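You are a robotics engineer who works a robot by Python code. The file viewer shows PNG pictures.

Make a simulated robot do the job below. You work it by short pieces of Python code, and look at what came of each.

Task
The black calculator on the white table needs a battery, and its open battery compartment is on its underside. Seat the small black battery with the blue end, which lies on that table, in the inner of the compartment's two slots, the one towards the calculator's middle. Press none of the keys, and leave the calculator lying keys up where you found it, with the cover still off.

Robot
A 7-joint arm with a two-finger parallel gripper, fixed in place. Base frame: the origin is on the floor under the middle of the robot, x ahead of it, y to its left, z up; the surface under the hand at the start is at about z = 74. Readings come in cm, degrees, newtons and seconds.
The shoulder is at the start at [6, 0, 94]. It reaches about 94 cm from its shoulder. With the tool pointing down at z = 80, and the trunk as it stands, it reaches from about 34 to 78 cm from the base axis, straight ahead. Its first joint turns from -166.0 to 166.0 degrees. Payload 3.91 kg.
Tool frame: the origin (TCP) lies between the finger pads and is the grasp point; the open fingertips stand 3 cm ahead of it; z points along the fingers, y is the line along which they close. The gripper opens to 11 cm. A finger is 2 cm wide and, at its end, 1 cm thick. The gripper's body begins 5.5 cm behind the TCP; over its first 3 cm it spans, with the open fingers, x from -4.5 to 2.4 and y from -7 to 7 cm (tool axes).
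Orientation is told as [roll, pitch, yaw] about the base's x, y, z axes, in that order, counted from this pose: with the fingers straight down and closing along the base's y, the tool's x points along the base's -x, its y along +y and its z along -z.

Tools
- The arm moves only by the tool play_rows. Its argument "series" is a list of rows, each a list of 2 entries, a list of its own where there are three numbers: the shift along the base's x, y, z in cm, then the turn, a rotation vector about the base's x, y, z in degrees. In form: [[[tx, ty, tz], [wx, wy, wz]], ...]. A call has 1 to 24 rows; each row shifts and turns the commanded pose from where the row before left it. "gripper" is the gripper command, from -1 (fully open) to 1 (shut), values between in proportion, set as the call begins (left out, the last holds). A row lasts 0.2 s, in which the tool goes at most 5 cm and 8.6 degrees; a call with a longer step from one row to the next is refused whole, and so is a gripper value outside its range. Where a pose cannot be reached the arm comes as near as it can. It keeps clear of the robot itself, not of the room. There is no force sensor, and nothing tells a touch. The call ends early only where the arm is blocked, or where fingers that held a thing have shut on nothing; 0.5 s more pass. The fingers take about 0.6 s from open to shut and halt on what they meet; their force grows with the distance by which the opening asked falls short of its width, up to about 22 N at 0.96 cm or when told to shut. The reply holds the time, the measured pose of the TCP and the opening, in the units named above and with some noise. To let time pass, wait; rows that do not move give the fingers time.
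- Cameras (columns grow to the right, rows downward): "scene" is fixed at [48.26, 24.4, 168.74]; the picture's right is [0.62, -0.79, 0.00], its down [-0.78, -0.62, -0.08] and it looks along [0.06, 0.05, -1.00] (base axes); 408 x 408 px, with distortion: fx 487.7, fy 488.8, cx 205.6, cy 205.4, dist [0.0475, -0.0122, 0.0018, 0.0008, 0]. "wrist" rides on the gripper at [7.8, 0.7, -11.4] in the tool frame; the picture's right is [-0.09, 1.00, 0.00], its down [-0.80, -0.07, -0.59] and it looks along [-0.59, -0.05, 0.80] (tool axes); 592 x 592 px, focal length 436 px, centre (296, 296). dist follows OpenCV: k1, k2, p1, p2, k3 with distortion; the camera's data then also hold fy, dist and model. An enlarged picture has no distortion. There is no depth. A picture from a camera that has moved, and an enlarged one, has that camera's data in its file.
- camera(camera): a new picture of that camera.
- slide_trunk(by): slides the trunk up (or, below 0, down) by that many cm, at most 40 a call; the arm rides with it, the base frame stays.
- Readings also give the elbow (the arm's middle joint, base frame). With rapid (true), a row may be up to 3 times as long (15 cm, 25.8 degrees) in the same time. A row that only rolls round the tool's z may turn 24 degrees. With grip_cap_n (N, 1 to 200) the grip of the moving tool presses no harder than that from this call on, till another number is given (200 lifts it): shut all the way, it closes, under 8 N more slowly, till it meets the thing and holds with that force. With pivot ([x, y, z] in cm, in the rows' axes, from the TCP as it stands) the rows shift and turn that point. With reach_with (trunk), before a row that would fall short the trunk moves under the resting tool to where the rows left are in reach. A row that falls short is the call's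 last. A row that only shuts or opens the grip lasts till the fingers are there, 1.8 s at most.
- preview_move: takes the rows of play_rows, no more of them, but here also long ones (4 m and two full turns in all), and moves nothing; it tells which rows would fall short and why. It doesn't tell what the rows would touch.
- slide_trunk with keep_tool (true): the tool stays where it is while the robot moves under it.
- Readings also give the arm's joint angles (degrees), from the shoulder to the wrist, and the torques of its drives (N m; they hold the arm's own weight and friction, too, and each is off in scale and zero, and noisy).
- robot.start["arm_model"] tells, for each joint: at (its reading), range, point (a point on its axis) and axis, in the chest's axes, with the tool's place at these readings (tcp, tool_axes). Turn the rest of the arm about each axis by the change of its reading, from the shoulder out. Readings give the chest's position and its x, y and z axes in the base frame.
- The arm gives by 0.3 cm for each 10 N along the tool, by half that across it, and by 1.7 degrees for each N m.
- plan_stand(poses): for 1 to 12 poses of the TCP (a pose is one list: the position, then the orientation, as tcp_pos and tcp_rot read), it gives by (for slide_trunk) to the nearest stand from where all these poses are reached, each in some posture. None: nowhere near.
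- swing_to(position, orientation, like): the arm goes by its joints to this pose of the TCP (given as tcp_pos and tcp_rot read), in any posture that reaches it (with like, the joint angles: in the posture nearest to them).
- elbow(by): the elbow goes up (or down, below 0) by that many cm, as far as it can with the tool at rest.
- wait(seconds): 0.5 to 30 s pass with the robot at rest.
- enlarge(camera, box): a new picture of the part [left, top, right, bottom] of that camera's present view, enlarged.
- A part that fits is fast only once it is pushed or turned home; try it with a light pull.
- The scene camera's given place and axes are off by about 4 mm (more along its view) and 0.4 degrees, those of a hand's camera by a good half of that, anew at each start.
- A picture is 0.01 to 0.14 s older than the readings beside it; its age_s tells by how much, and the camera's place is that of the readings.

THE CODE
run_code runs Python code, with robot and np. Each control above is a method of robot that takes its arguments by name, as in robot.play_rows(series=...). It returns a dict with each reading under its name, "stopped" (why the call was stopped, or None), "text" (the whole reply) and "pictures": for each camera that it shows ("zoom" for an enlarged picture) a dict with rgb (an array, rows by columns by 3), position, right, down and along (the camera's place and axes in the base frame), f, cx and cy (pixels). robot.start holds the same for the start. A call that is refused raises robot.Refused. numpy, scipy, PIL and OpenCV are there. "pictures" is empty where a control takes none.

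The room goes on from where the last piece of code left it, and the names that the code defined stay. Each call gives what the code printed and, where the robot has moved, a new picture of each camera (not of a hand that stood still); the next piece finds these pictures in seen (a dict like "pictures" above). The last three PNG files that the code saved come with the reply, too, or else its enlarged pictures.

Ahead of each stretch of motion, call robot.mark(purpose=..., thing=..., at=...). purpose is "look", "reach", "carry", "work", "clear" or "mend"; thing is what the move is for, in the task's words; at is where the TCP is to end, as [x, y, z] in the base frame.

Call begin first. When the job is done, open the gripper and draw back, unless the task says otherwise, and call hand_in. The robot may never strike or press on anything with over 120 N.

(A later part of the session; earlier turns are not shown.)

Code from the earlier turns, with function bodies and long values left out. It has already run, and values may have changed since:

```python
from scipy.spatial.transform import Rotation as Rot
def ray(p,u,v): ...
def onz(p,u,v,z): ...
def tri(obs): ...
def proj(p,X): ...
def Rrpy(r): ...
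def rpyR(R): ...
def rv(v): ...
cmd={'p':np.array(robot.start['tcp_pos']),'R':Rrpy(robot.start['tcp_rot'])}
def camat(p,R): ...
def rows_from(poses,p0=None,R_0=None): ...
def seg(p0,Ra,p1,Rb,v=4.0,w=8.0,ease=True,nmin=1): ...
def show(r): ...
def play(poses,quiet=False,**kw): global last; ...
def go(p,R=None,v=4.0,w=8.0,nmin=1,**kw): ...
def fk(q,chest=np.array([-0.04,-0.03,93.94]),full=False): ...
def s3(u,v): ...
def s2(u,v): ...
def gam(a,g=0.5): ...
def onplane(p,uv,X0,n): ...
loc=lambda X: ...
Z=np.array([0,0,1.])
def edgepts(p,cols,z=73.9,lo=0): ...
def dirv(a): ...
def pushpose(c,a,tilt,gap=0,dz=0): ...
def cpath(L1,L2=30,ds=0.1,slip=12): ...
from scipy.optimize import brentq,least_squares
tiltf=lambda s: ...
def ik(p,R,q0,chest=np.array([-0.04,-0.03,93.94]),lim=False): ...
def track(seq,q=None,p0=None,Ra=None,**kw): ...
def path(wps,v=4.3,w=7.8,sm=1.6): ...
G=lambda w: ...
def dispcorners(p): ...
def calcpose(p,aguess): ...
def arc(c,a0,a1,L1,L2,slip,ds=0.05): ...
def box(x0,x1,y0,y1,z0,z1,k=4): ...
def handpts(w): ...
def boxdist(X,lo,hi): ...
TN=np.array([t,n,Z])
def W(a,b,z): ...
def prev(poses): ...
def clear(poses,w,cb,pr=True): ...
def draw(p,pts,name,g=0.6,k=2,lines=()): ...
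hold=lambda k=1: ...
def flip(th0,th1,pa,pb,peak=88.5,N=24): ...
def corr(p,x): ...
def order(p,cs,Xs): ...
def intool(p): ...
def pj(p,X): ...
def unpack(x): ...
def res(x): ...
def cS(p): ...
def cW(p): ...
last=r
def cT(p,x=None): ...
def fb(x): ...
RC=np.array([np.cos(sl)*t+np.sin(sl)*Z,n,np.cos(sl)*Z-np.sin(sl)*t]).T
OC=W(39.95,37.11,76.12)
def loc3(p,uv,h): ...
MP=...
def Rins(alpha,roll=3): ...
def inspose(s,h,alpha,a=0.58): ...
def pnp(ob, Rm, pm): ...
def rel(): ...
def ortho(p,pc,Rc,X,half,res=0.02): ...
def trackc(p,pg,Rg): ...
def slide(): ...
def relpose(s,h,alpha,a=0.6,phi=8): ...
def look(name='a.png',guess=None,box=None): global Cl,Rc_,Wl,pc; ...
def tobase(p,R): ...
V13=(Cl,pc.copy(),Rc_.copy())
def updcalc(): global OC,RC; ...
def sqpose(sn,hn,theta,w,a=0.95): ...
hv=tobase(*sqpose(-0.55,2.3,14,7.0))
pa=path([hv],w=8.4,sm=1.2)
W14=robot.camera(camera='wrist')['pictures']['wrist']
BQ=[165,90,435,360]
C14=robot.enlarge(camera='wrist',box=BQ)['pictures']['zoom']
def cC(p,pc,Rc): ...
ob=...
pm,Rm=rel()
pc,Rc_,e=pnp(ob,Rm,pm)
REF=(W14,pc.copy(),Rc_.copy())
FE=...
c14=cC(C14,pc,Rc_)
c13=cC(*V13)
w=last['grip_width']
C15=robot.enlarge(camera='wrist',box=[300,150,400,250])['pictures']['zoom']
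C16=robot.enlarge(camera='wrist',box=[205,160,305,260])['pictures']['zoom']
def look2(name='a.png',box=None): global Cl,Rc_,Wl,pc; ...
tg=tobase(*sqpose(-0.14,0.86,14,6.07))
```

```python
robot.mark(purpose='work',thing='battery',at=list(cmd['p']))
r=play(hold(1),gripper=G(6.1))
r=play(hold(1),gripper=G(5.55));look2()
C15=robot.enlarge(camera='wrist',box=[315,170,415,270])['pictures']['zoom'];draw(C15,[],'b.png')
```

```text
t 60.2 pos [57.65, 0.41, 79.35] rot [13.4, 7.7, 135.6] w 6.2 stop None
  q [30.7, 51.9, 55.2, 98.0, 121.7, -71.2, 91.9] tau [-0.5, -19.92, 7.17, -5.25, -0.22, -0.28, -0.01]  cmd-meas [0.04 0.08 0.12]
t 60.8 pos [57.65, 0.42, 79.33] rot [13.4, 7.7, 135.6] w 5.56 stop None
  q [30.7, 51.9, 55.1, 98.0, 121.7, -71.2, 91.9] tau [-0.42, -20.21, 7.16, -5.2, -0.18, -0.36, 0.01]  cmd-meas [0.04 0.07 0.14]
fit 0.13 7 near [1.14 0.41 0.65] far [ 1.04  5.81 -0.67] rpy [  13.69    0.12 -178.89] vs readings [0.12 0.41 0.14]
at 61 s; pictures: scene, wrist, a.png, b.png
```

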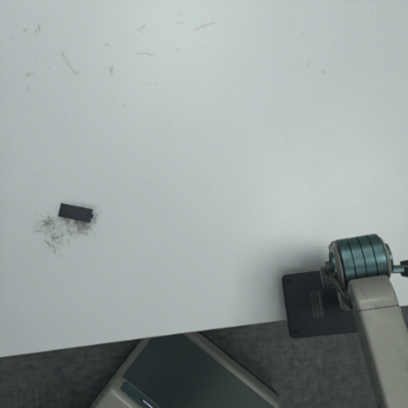

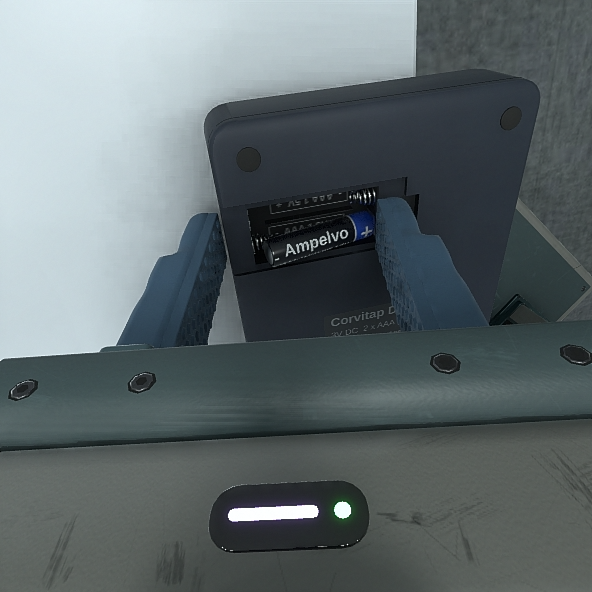

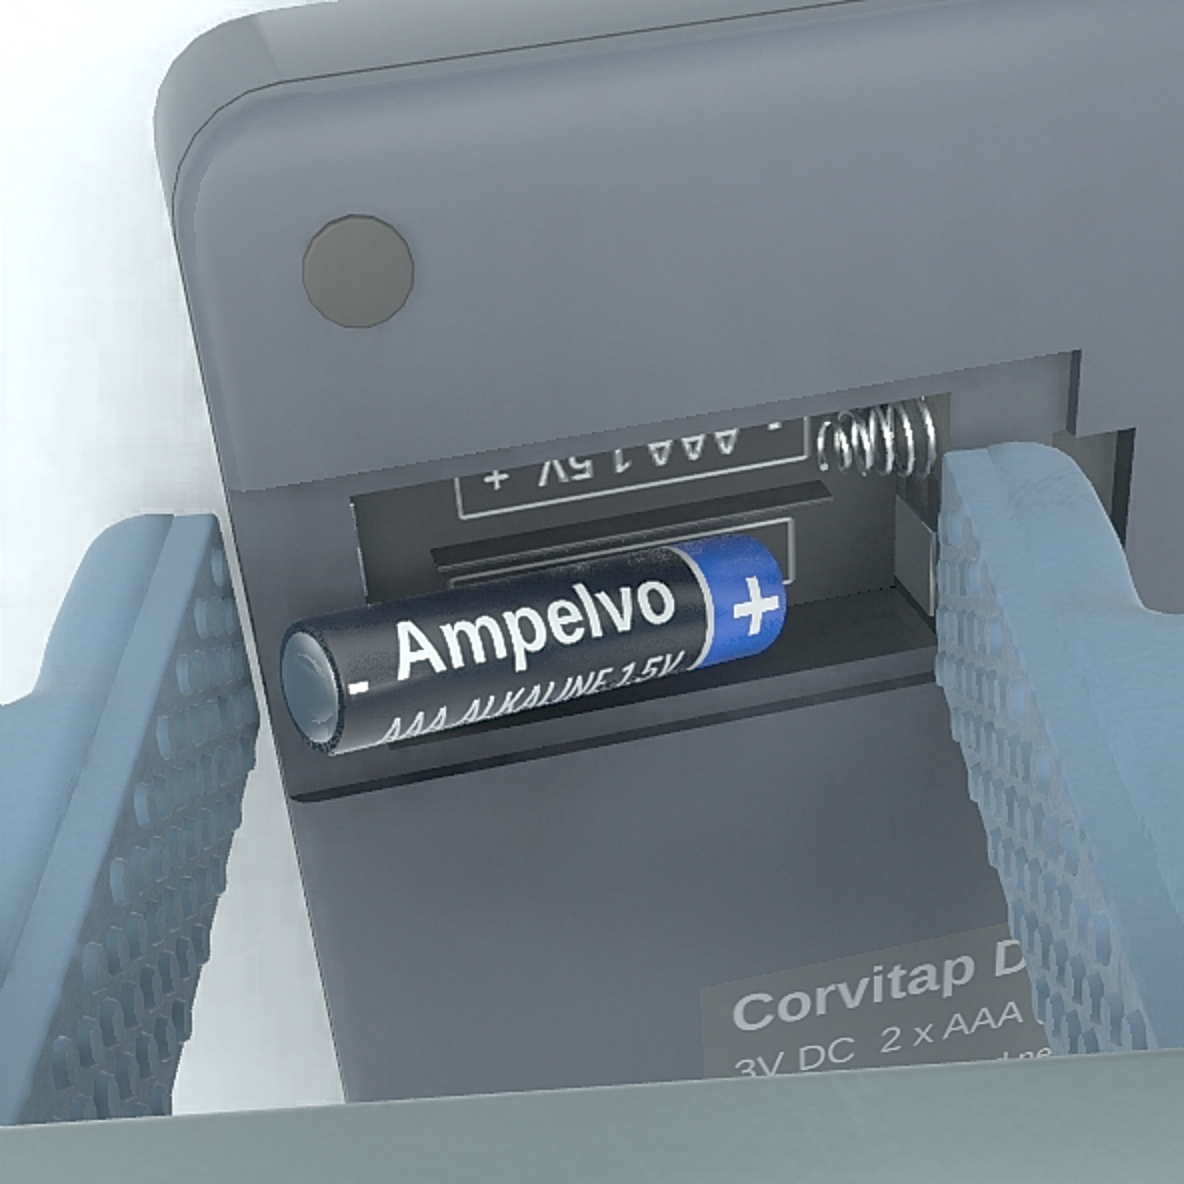

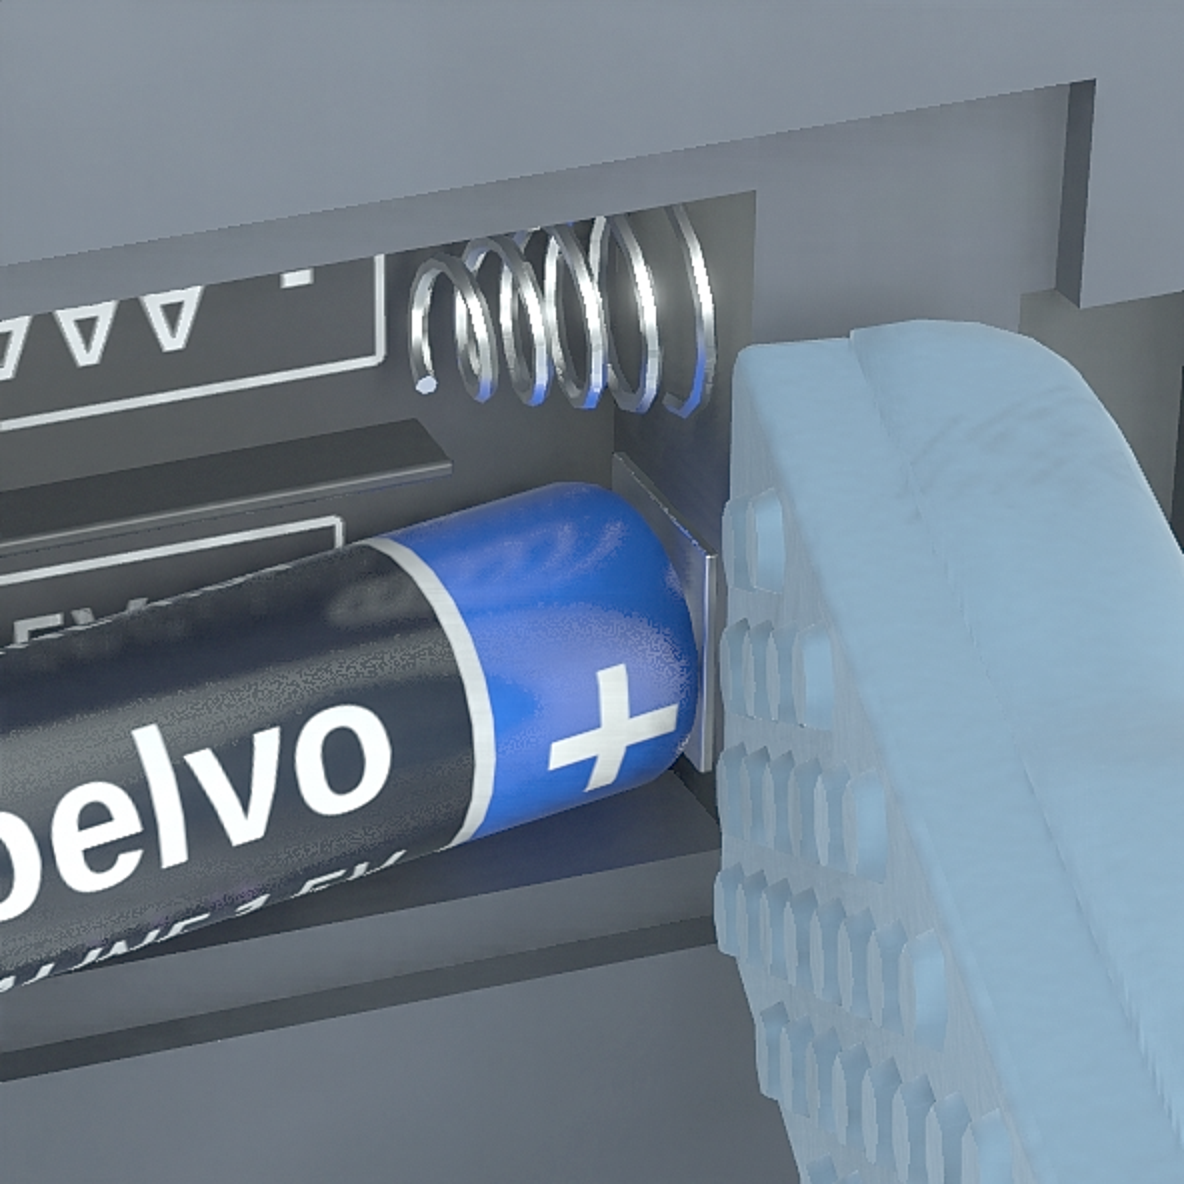

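```python
look2()
C16=robot.enlarge(camera='wrist',box=[220,190,320,290])['pictures']['zoom'];draw(C16,[],'b.png')
C15=robot.enlarge(camera='wrist',box=[315,170,415,270])['pictures']['zoom'];draw(C15,[],'c.png')
print(slide())
```

```text
fit 0.1 8 near [1.14 0.41 0.65] far [ 1.03  5.81 -0.67] rpy [  13.76    0.13 -178.86] vs readings [0.11 0.41 0.13]
[[ 0.29 -0.05]
 [ 0.14 -0.05]]
at 61 s; pictures: a.png, b.png, c.png
```

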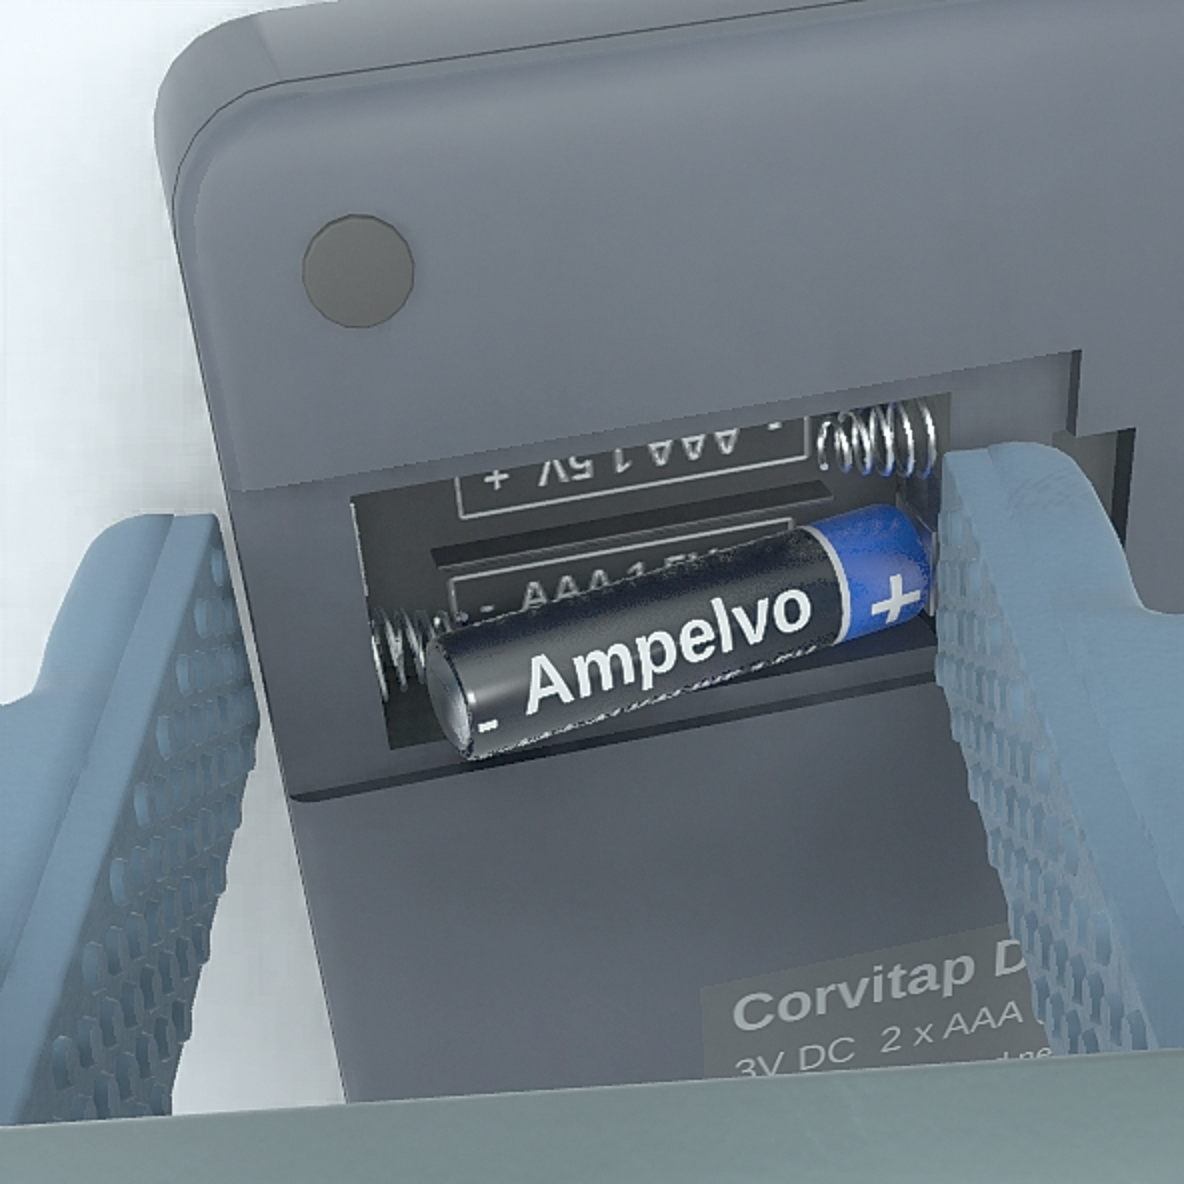

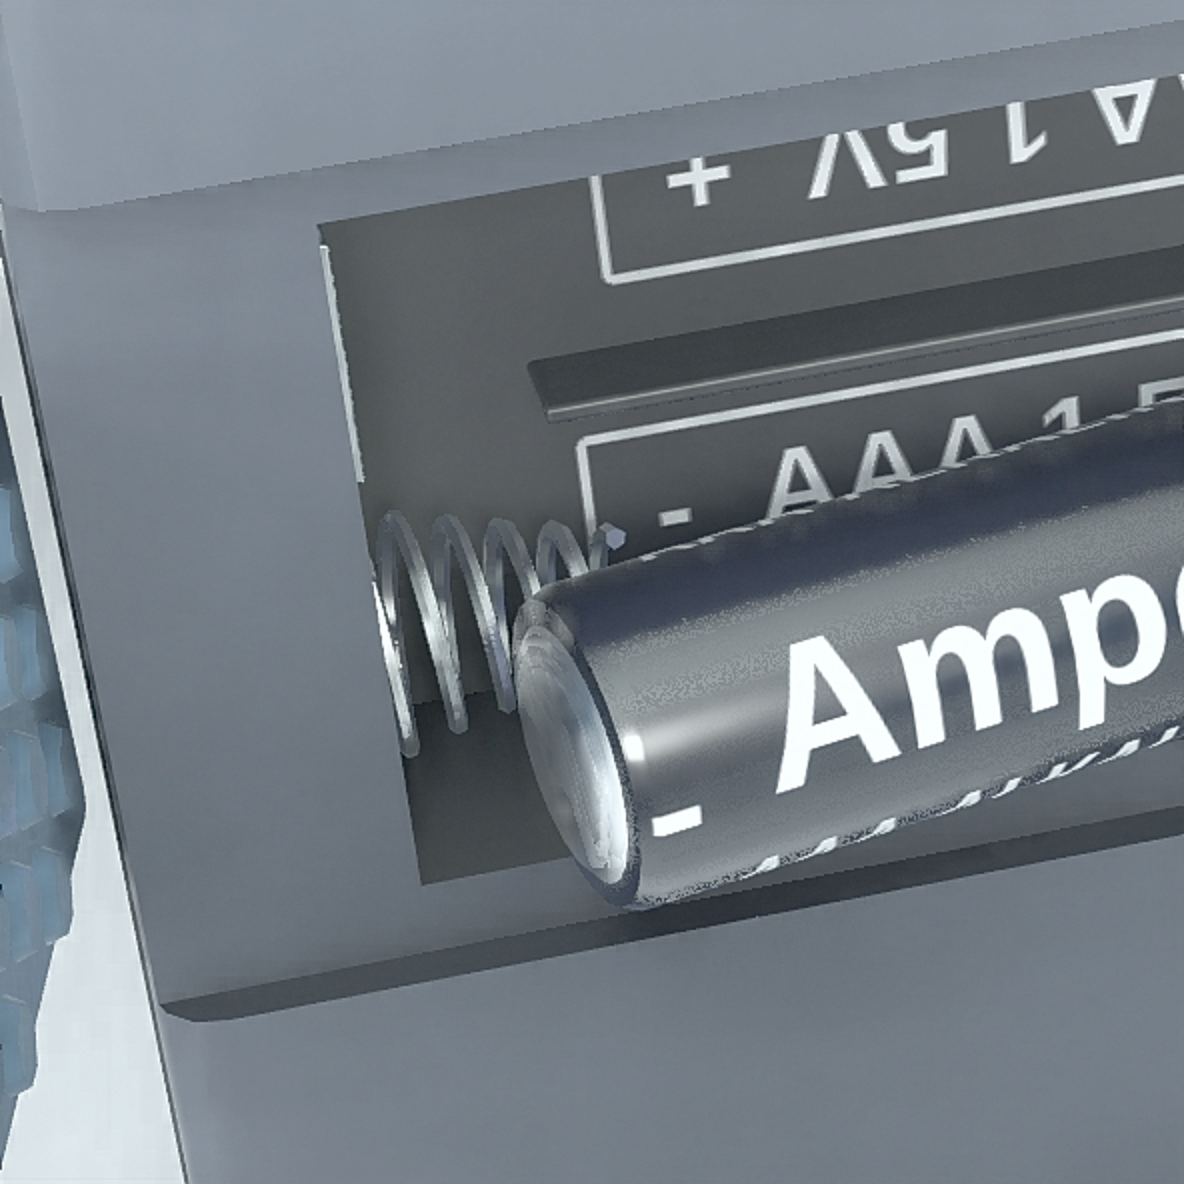

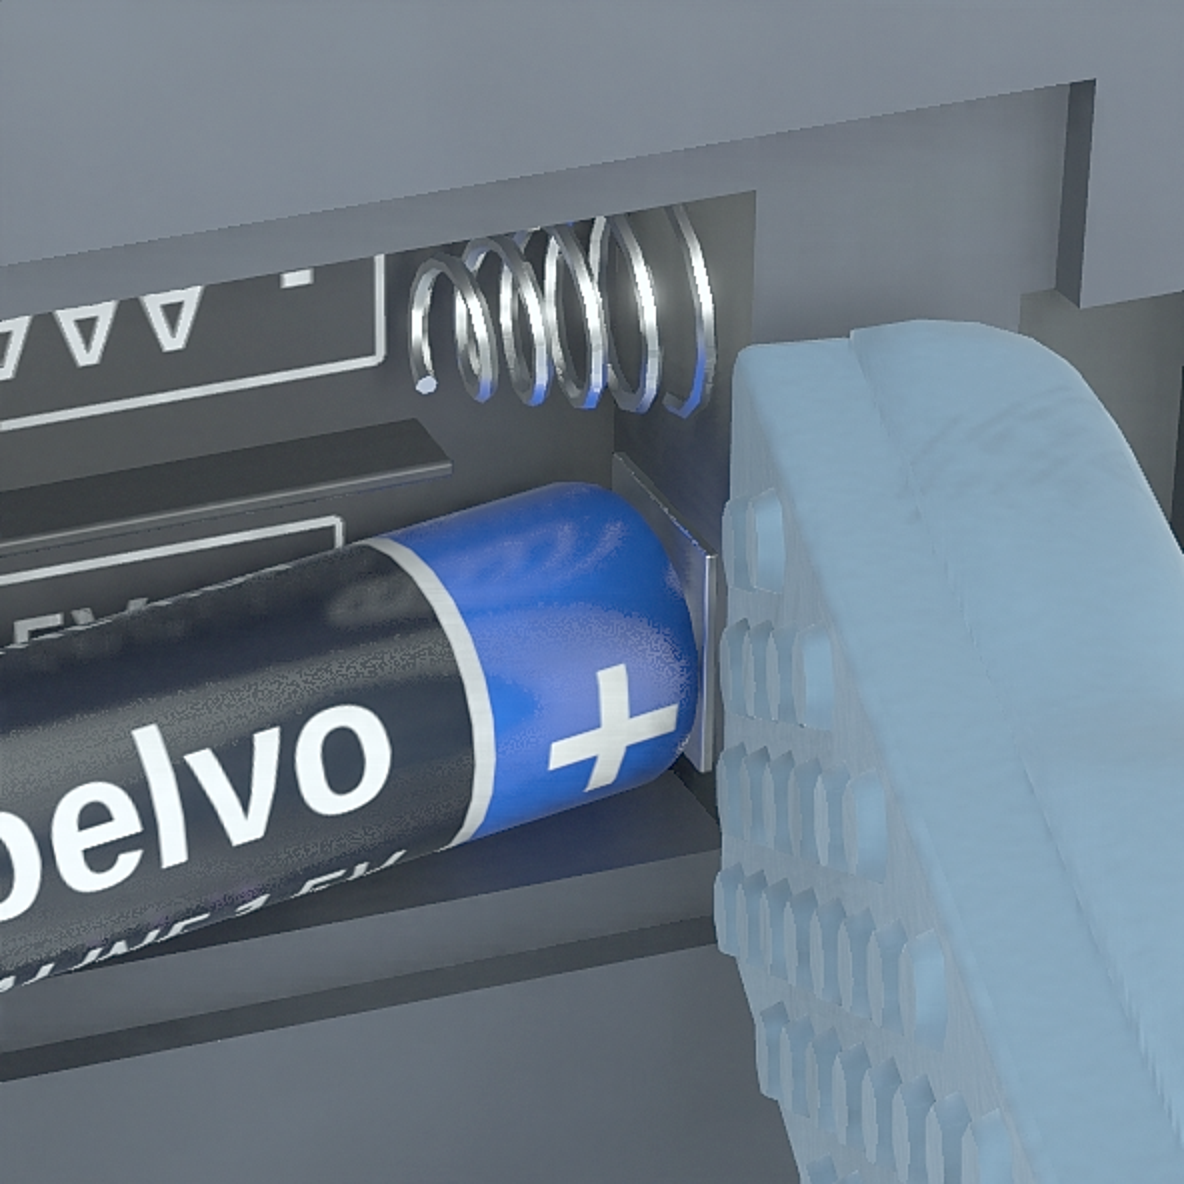

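```python
c16=cC(C16,pc,Rc_);c15=cC(C15,pc,Rc_)
def raydist(c,uv,A_,d):
    o,r_=ray(c,*uv);m=np.cross(r_,d);return abs((A_-o)@m)/np.linalg.norm(m)
sil=[(c16,(600,570)),(c16,(900,487)),(c16,(1150,410)),(c16,(700,893)),(c16,(1150,738)),(c15,(100,625)),(c15,(375,540)),(c15,(530,492)),(c15,(460,846)),(c15,(620,793)),(c15,(50,975))]
def fbat(x):
    A_=x[:3];d=np.array([x[3],1,x[4]]);d/=np.linalg.norm(d)
    return np.r_[[raydist(c,s2(*uv),A_,d)-0.515 for c,uv in sil],(proj(c16,A_)-s2(570,748))/150,(A_[0]-0.55)*0.5,((A_-4.35*d)[0]-0.55)*0.5]
s_=least_squares(fbat,[0.55,4.4,0.3,0,0.2]);d=np.array([s_.x[3],1,s_.x[4]]);d/=np.linalg.norm(d);print(s_.x[:3],s_.x[:3]-4.35*d,np.degrees(np.arcsin(d[2])),s_.fun)
print('spring end',onz(c16,*s2(615,537),-0.6),'floor corner',onplane(c15,s2(700,792),[0,0,0],np.array([1.,0,0])),onplane(c16,s2(420,703),[0,0,0],np.array([1.,0,0])))
print('rib',[onplane(c15,s2(*uv),[1.17,0,0],np.array([1.,0,0])) for uv in[(415,420),(450,463)]])
```

```text
[0.55 4.39 0.33] [ 0.55  0.14 -0.61] 12.463770936124078 [ 0.   -0.02 -0.01  0.01 -0.02 -0.01  0.01  0.01  0.01  0.    0.    0.01  0.02 -0.    0.  ]
spring end [ 0.77  4.04 -0.6 ] floor corner [ 0.   -0.04 -0.4 ] [ 0.    4.69 -1.13]
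rib [array([ 1.17,  0.71, -1.17]), array([ 1.17,  0.71, -0.81])]
at 61 s; pictures: none, as the robot has not moved
```

```python
updcalc();V17=(Cl,pc.copy(),Rc_.copy())
w=5.56
wp=[tobase(*sqpose(1.0,1.15,13,w,a=1.14)),tobase(*sqpose(3.9,1.3,8,w,a=1.14)),tobase(*sqpose(3.9,0.86,8,w,a=1.14))+(0.4,)]
robot.mark(purpose='mend',thing='battery',at=list(wp[-1][0]))
r=play(path(wp,v=1.2,sm=1.2))
FE+= [np.array([0,5.6,0])+[-0.25,-0.1,0.07]][:0]
look2(box=[270,120,500,350])
```

```text
calc rot change [-0.08  0.11 -1.45]
OC [40.02 37.   76.28]
t 62.5 pos [60.11, 2.64, 79.89] rot [7.8, 7.2, 134.7] w 5.55 stop None
  q [29.7, 52.9, 56.5, 95.1, 122.3, -68.3, 92.0] tau [-0.56, -20.25, 7.34, -5.62, -0.26, -0.19, 0.01]  cmd-meas [-0.1   0.13  0.15]
fit 0.0 3 near [ 0.03  3.72 -0.98] far [ 0.12  9.23 -0.31] rpy [  -7.1   -11.82 -179.48] vs readings [-0.59 -1.03 -1.14]
at 63 s; pictures: scene, wrist, a.png
```

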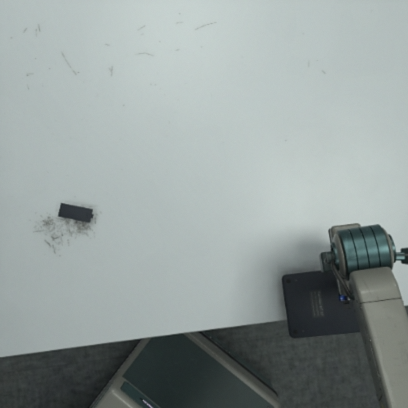

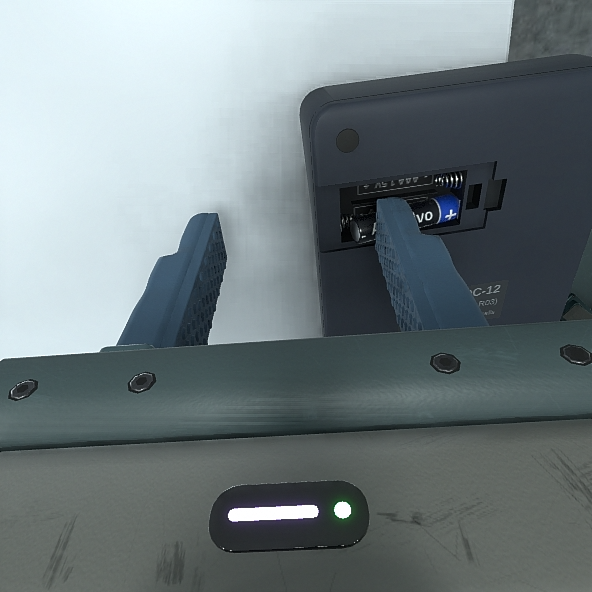

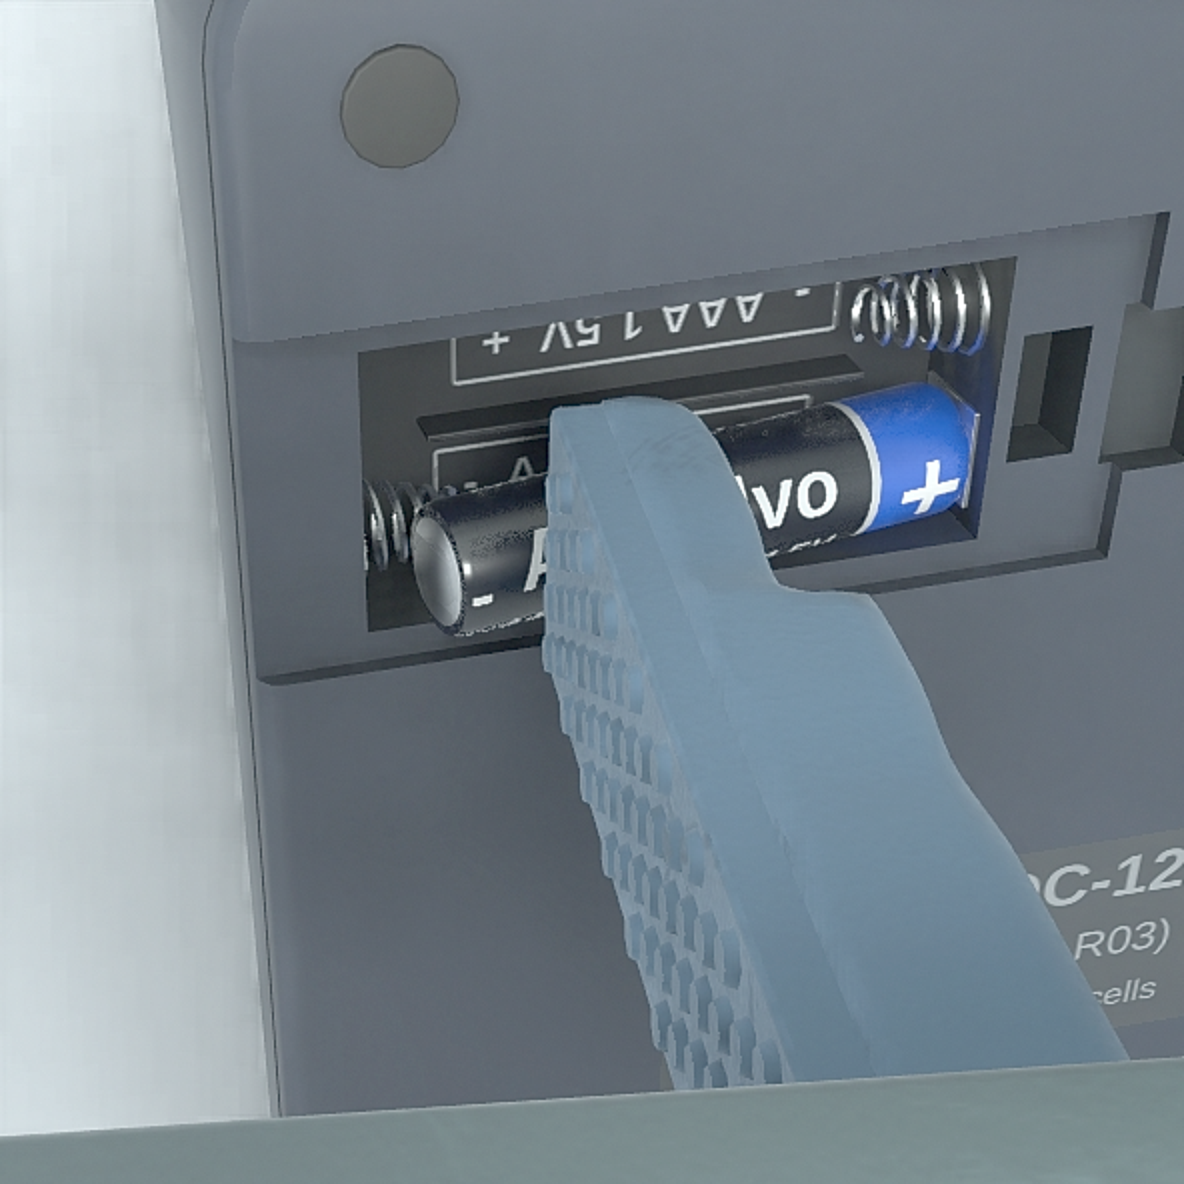

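```python
REF14,FE14=REF,list(FE)
ob=[(Cl,s2(*uv),MP[k]) for k,uv in [('footFO',(400,106)),('rO',(1170,211)),('rI',(1107,557)),('hNO',(1093,326)),('hFO',(1024,336)),('hFI',(1006,462)),('hNI',(1073,453)),('NO',(1017,256)),('NI',(977,538)),('FO',(358,352)),('FI',(367,632))]]
pm,Rm=rel();pc,Rc_,e=pnp(ob,Rm,pm);print(pm,pc,e,Rot.from_matrix(Rc_@Rm.T).as_rotvec(degrees=True),'near',pc+Rc_@[0,w/2,3])
REF=(Wl,pc.copy(),Rc_.copy())
FE=[MP['footFO'],MP['FO']+[.3,.3,0],MP['FI']+[-.3,.45,0],MP['rO'],MP['rI'],np.array([1.15,-.9,.05]),np.array([-3.7,-2.4,.15]),MP['nO']]
def fixed(p):  # table edge column at two rows, as a check on the calculator's tilt
    return np.round(slide().ravel(),3)
print(fixed(0));near0=pc+Rc_@[0,w/2,3];cmd0=cmd['p'].copy()
assert abs(near0[2]-0.82)<0.15 and abs(near0[0]-1.14)<0.2
dn_=near0[2]-0.76+0.22
tgt=cmd['p']+RC@np.array([1.14-near0[0],0.04,-dn_])
robot.mark(purpose='work',thing='battery',at=list(tgt))
r=go(tgt,v=0.15);look2(box=[270,120,500,350]);print(fixed(0),'commanded near',near0+RC.T@(cmd['p']-cmd0))
```

```text
[1.27 7.13 3.41] [1.14 7.01 3.55] 0.7232490679937142 [ 0.24  0.06 -0.18] near [1.12 3.84 0.97]
[ 0.29 -0.05  0.14 -0.06]
Traceback (most recent call last):
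  File "code43", line 10, in <module>
    assert abs(near0[2]-0.82)<0.15 and abs(near0[0]-1.14)<0.2
           ^^^^^^^^^^^^^^^^^^^^^^^^^^^^^^^^^^^^^^^^^^^^^^^^^^
AssertionError
at 63 s; pictures: 143_zoom.png
```

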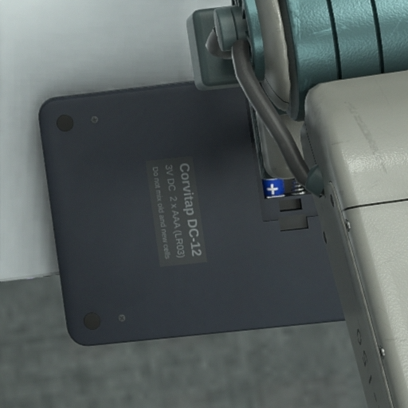

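```python
tgt=cmd['p']+RC@np.array([0.02,0.05,-0.38])
robot.mark(purpose='work',thing='battery',at=list(tgt))
r=go(tgt,v=0.15);look2(box=[270,120,500,350]);print(fixed(0),'commanded near',near0+RC.T@(cmd['p']-cmd0))
```

```text
t 63.4 pos [60.1, 2.74, 79.65] rot [7.9, 7.2, 134.7] w 5.55 stop None
  q [29.5, 53.2, 56.2, 94.8, 122.1, -68.3, 91.9] tau [-0.71, -20.07, 7.32, -5.37, -0.19, -0.27, -0.03]  cmd-meas [-0.01  0.01  0.02]
fit 0.05 8 near [1.22 3.93 0.66] far [ 1.21  9.42 -0.13] rpy [   8.14   -0.38 -179.97] vs readings [ 0.07 -0.1   0.05]
[ 0.29 -0.05  0.14 -0.06] commanded near [1.14 3.89 0.59]
at 63 s; pictures: scene, wrist, a.png
```

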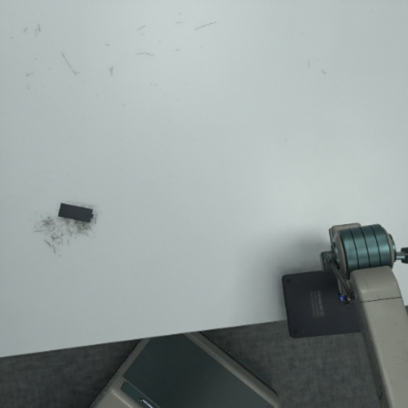

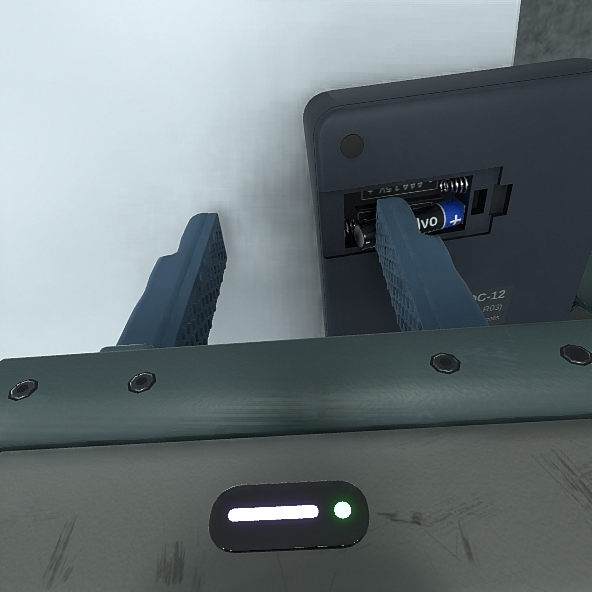

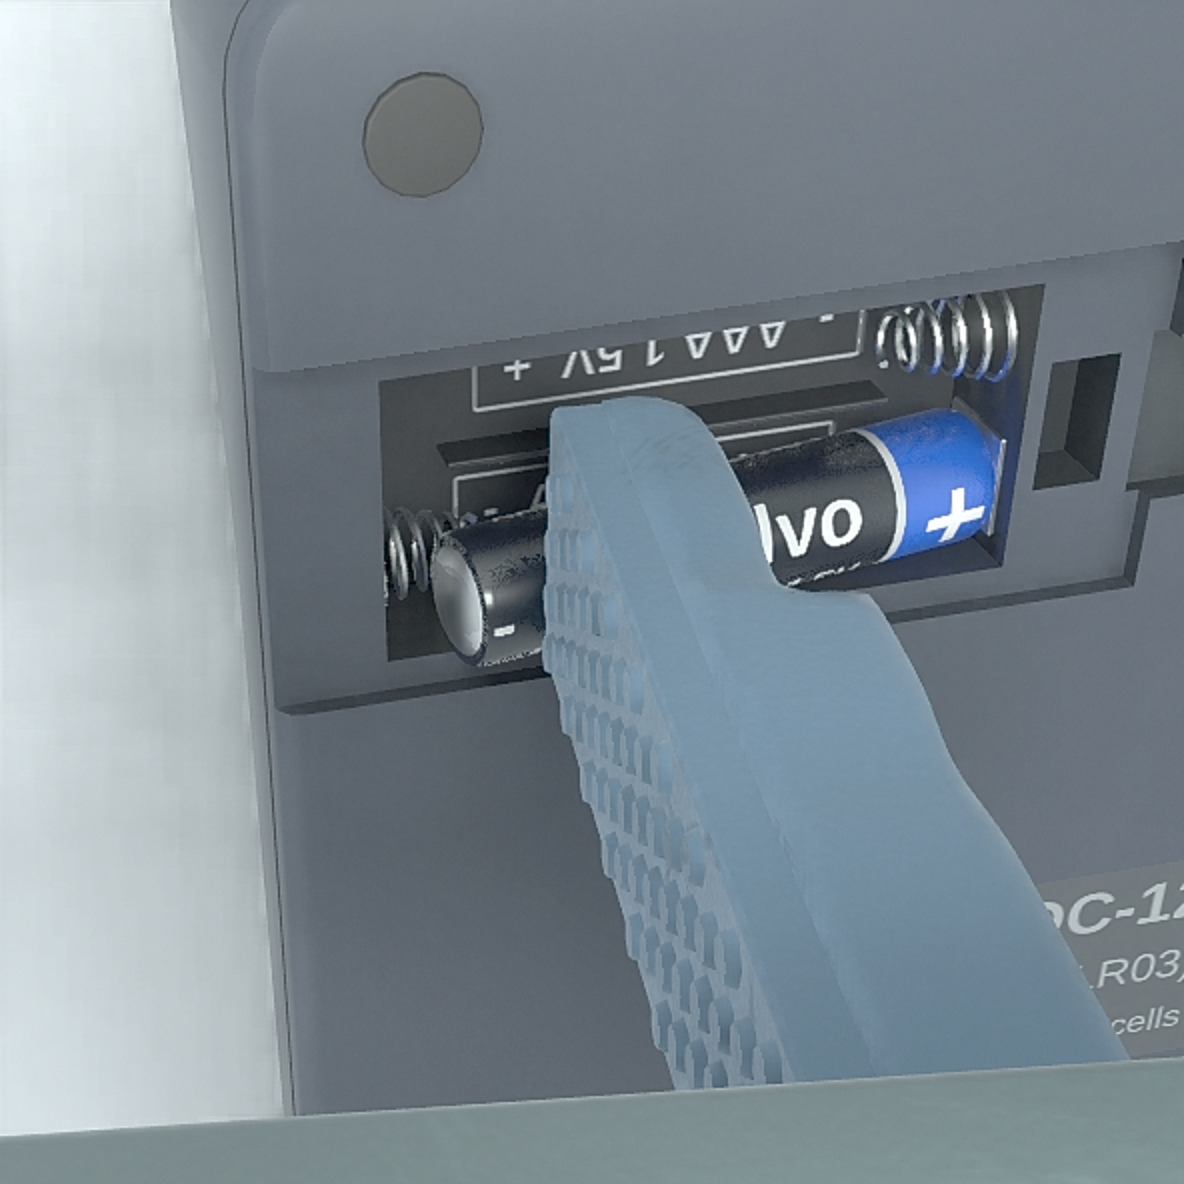

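```python
tgt=cmd['p']+RC@np.array([-0.03,0.02,-0.2])
robot.mark(purpose='work',thing='battery',at=list(tgt))
r=go(tgt,v=0.1);look2(box=[270,120,500,350]);print(fixed(0),'commanded near',near0+RC.T@(cmd['p']-cmd0))
```

```text
t 64.4 pos [60.02, 2.8, 79.58] rot [8.0, 7.4, 134.8] w 5.61 stop None
  q [29.4, 53.2, 56.1, 95.0, 122.0, -68.2, 92.1] tau [-0.84, -17.08, 5.44, -4.19, -0.1, 0.03, 0.07]  cmd-meas [ 0.09 -0.03 -0.11]
fit 0.07 8 near [1.12 3.89 0.65] far [ 1.11  9.44 -0.15] rpy [   8.15   -0.37 -179.91] vs readings [ 0.08 -0.09  0.09]
[ 0.28 -0.05  0.13 -0.06] commanded near [1.11 3.91 0.39]
at 64 s; pictures: scene, wrist, a.png
```

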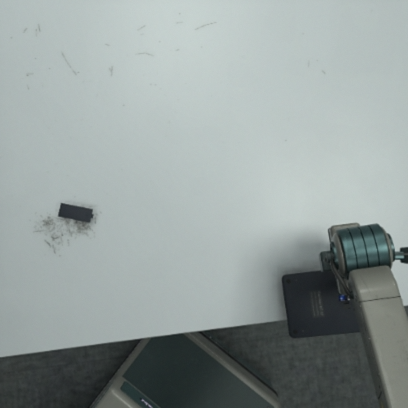

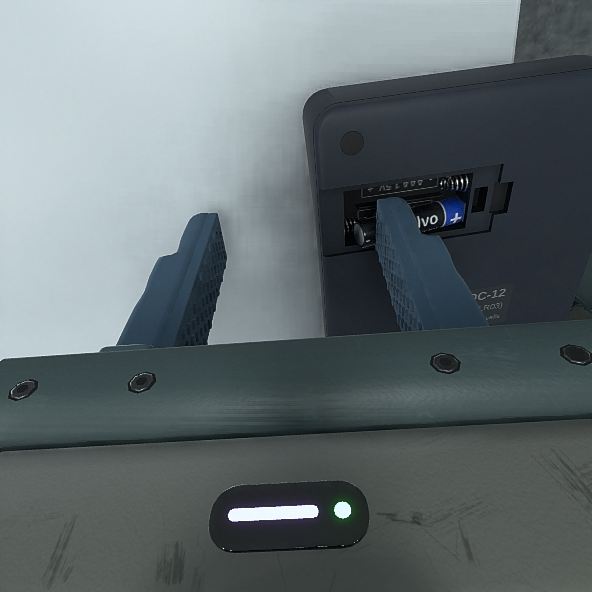

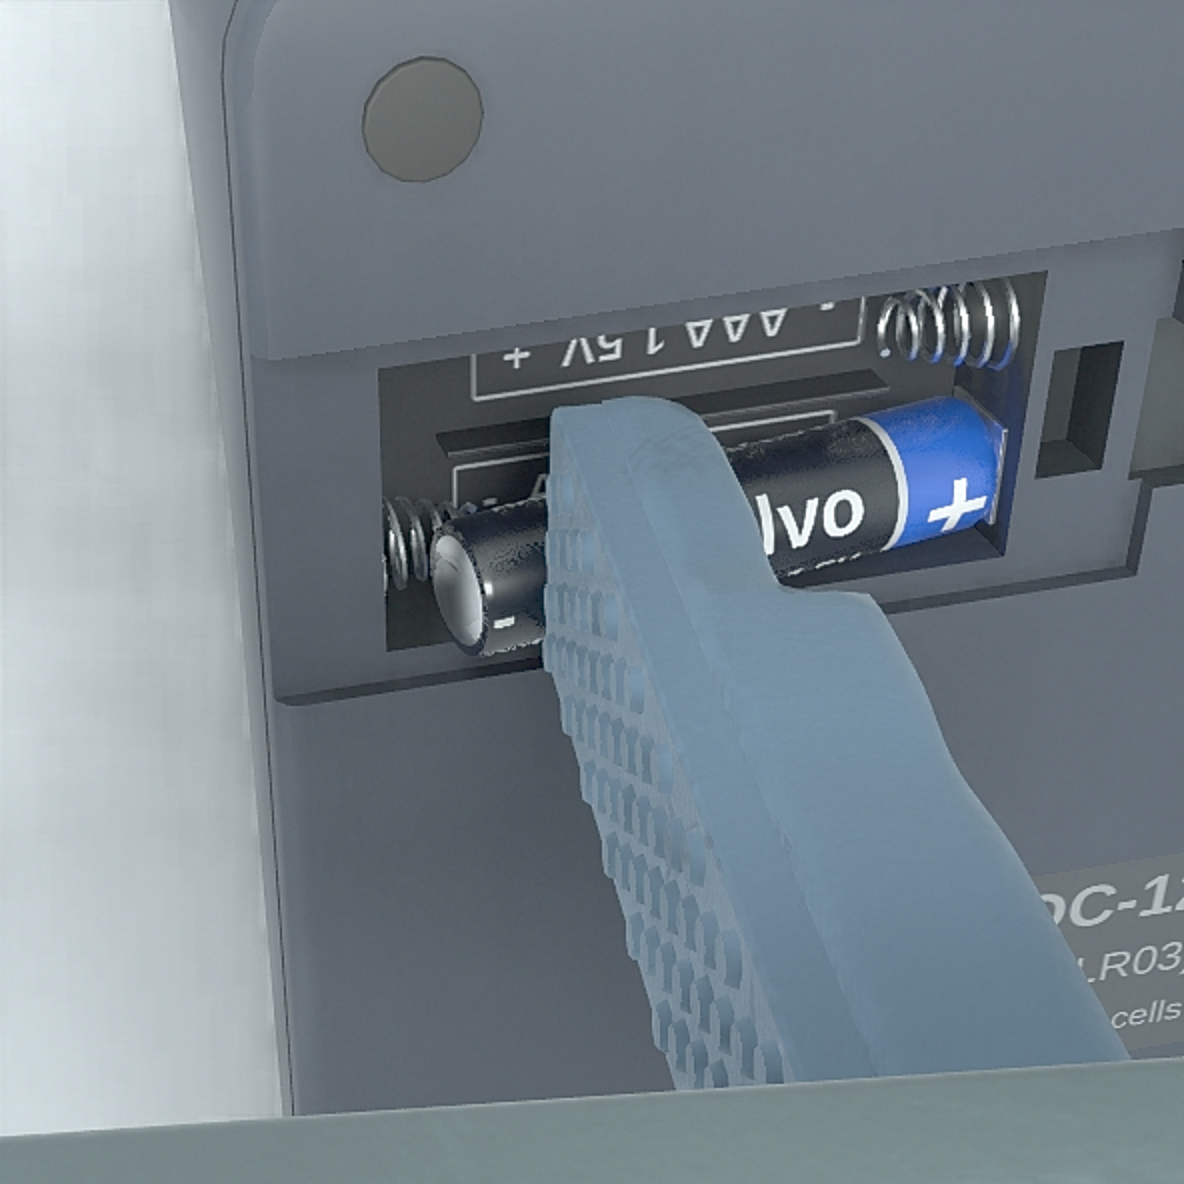

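```python
Vp=(Cl,pc.copy(),Rc_.copy())
tgt=cmd['p']+RC@np.array([0,0,1.0])
robot.mark(purpose='mend',thing='battery',at=list(tgt))
r=go(tgt,v=0.6);look2(box=[320,140,480,300]);V18=(Cl,pc.copy(),Rc_.copy())
cR=cC(Vp[0],REF[1],REF[2]);c17=cC(*V17)
for k,o in {'minus':[(c16,677,821),(cR,482,600)],'plus':[(c15,613,730),(cR,929,490)],'floorprint':[(c16,607,281),(cR,456,384)],'floorprint2':[(c15,382,358),(cR,835,327)],'FI':[(c16,421,885),(cR,367,632)],'NO':[(c15,756,190),(cR,1017,256)],'plate':[(c15,712,555),(cR,977,414)],'ribtop':[(c15,450,465),(cR,862,372)]}.items():
    print(k,tri([(c,*s2(a,b)) for c,a,b in o]))
print('floor V13',onplane(c13,s2(600,893),[0,4.9,0],np.array([0,1.,0])),onplane(c13,s2(624,959),[0,4.9,0],np.array([0,1.,0])))
```

```text
t 65.3 pos [59.93, 2.86, 80.42] rot [7.6, 7.4, 134.7] w 5.59 stop None
  q [29.8, 52.3, 56.7, 95.2, 122.6, -68.3, 91.9] tau [-0.12, -20.5, 7.48, -5.41, -0.15, -0.25, -0.03]  cmd-meas [ 0.08 -0.    0.04]
fit 0.05 8 near [1.09 3.92 1.31] far [1.09 9.46 0.55] rpy [  7.82  -0.36 179.87] vs readings [ 0.05 -0.07 -0.07]
minus (array([0.4 , 4.12, 0.54]), [0.02656804579907164, 0.02656804579907177])
plus (array([ 0.43,  0.38, -0.14]), [0.01198893839460948, 0.01198893839460874])
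floorprint (array([ 1.45,  3.91, -1.04]), [0.0013663044600604674, 0.001366304460060846])
floorprint2 (array([ 1.43,  0.84, -1.13]), [0.0005194858018894579, 0.0005194858018905629])
FI (array([-0.07,  4.87, -0.09]), [0.0003251799849992233, 0.0003251799849990465])
NO (array([2.31, 0.03, 0.02]), [0.0015352281991730956, 0.0015352281991730613])
plate (array([ 0.94, -0.  , -0.28]), [0.002465166678220632, 0.0024651666782193812])
ribtop (array([ 1.13,  0.69, -0.87]), [0.003720982471145751, 0.0037209824711470123])
floor V13 [-0.    4.9  -1.27] [-0.02  4.9  -0.09]
at 65 s; pictures: scene, wrist, a.png
```

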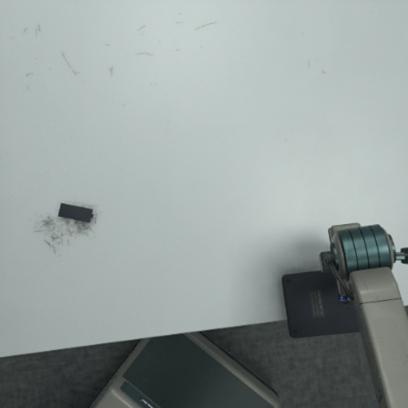

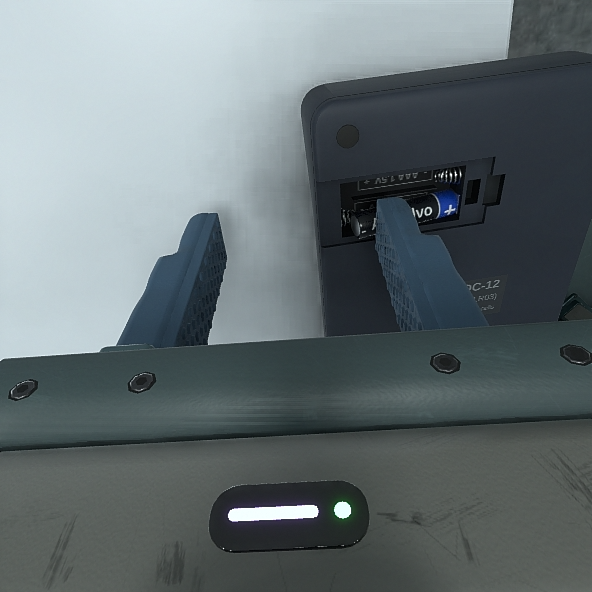

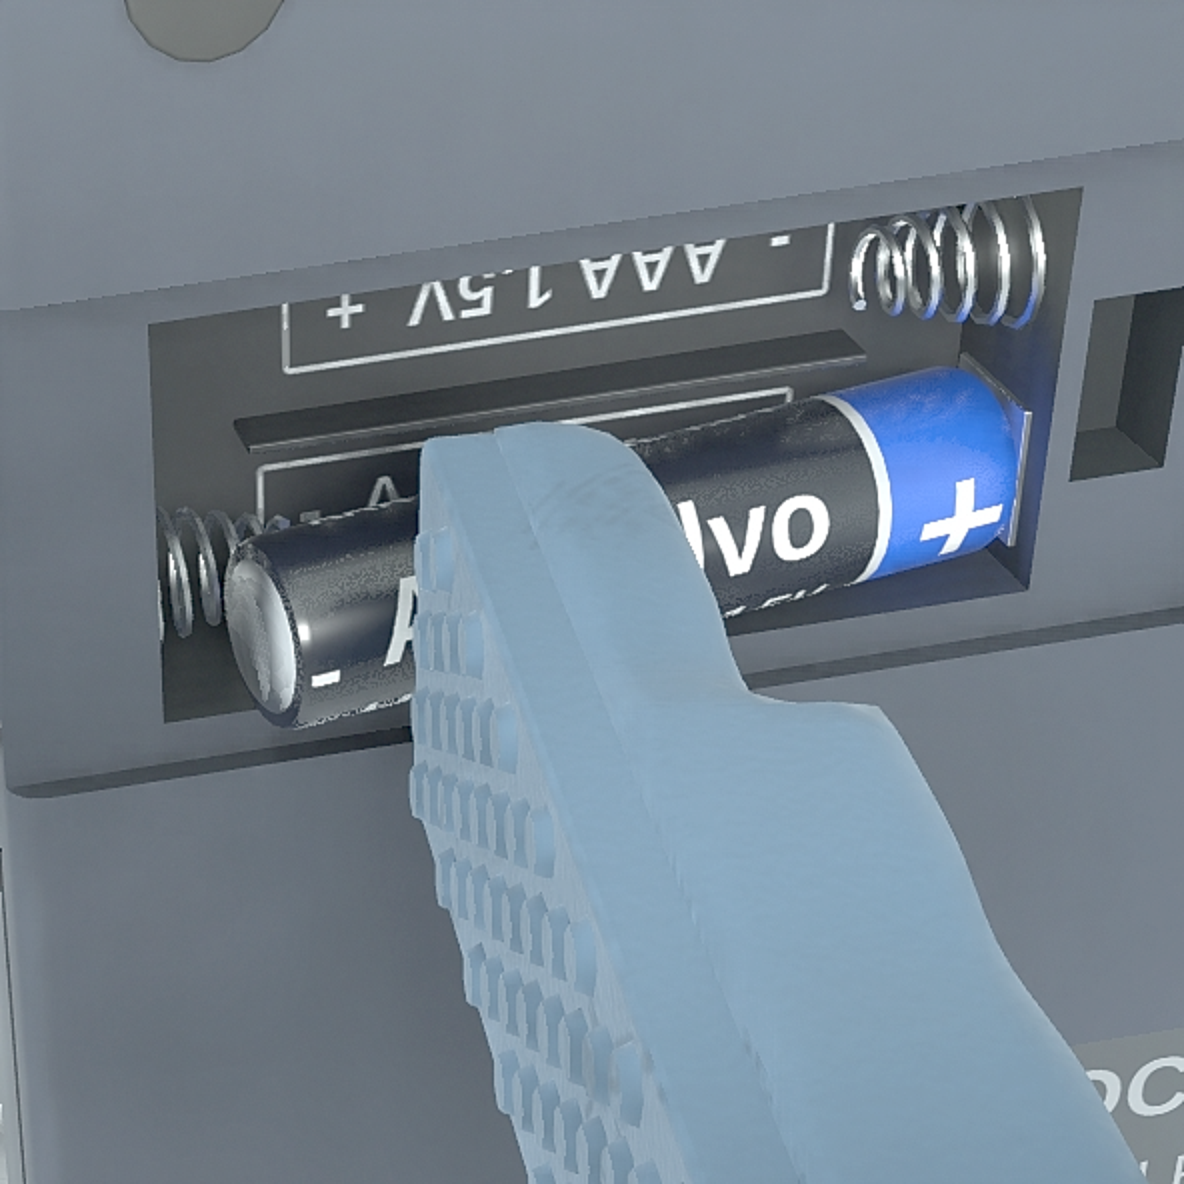

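```python
dB=np.array([0,1,0.2]);dB/=np.linalg.norm(dB)
PHI=17
Rg=rv(PHI*dB)@Rrpy([0,0,270]);print(Rg)
Bax=np.array([0.53,3.65,0.08])
def gpose(delta,lat=0): return Bax+Rg[:,2]*delta+Rg[:,1]*lat-Rg@[0,0,3],Rg
p_,R_=gpose(0.12)
for nm,X in [('inner far',(1,-.515,3)),('inner near',(-1,-.515,3)),('outer far',(1,1.515,3)),('outer near',(-1,1.515,3))]: print(nm,p_+R_@X)
hv=tobase(*gpose(-1.3,-0.1))
mid=(cmd['p']+hv[0])/2+0.8*Z,rv(Rot.from_matrix(hv[1]@cmd['R'].T).as_rotvec(degrees=True)/2)@cmd['R']
pa=path([mid,hv],w=8.4,sm=1.2);txt=prev(pa);print(txt)
if 'every row' in txt:
    robot.mark(purpose='mend',thing='battery',at=list(hv[0]))
    r=play(pa,gripper=G(1.4))
    W19=robot.camera(camera='wrist')['pictures']['wrist']
    C19=robot.enlarge(camera='wrist',box=[140,90,460,410])['pictures']['zoom']
    draw(cC(C19,*rel()),list(MP.values()),'a.png')
```

```text
[[-0.06  0.96 -0.29]
 [ 1.    0.06 -0.01]
 [ 0.01 -0.29 -0.96]]
inner far [-0.05  4.62  0.12]
inner near [0.06 2.62 0.1 ]
outer far [ 1.89  4.73 -0.46]
outer near [ 2.    2.74 -0.48]
every row is in reach
t 68.4 pos [57.85, 0.02, 80.82] rot [-8.8, 1.0, -132.0] w 1.37 stop None
  q [47.3, 67.6, 78.1, 96.1, 120.8, -76.5, -6.4] tau [-0.86, -20.38, 9.59, -3.74, 0.15, -0.1, 0.04]  cmd-meas [0.07 0.08 0.01]
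at 68 s; pictures: scene, wrist, a.png
```

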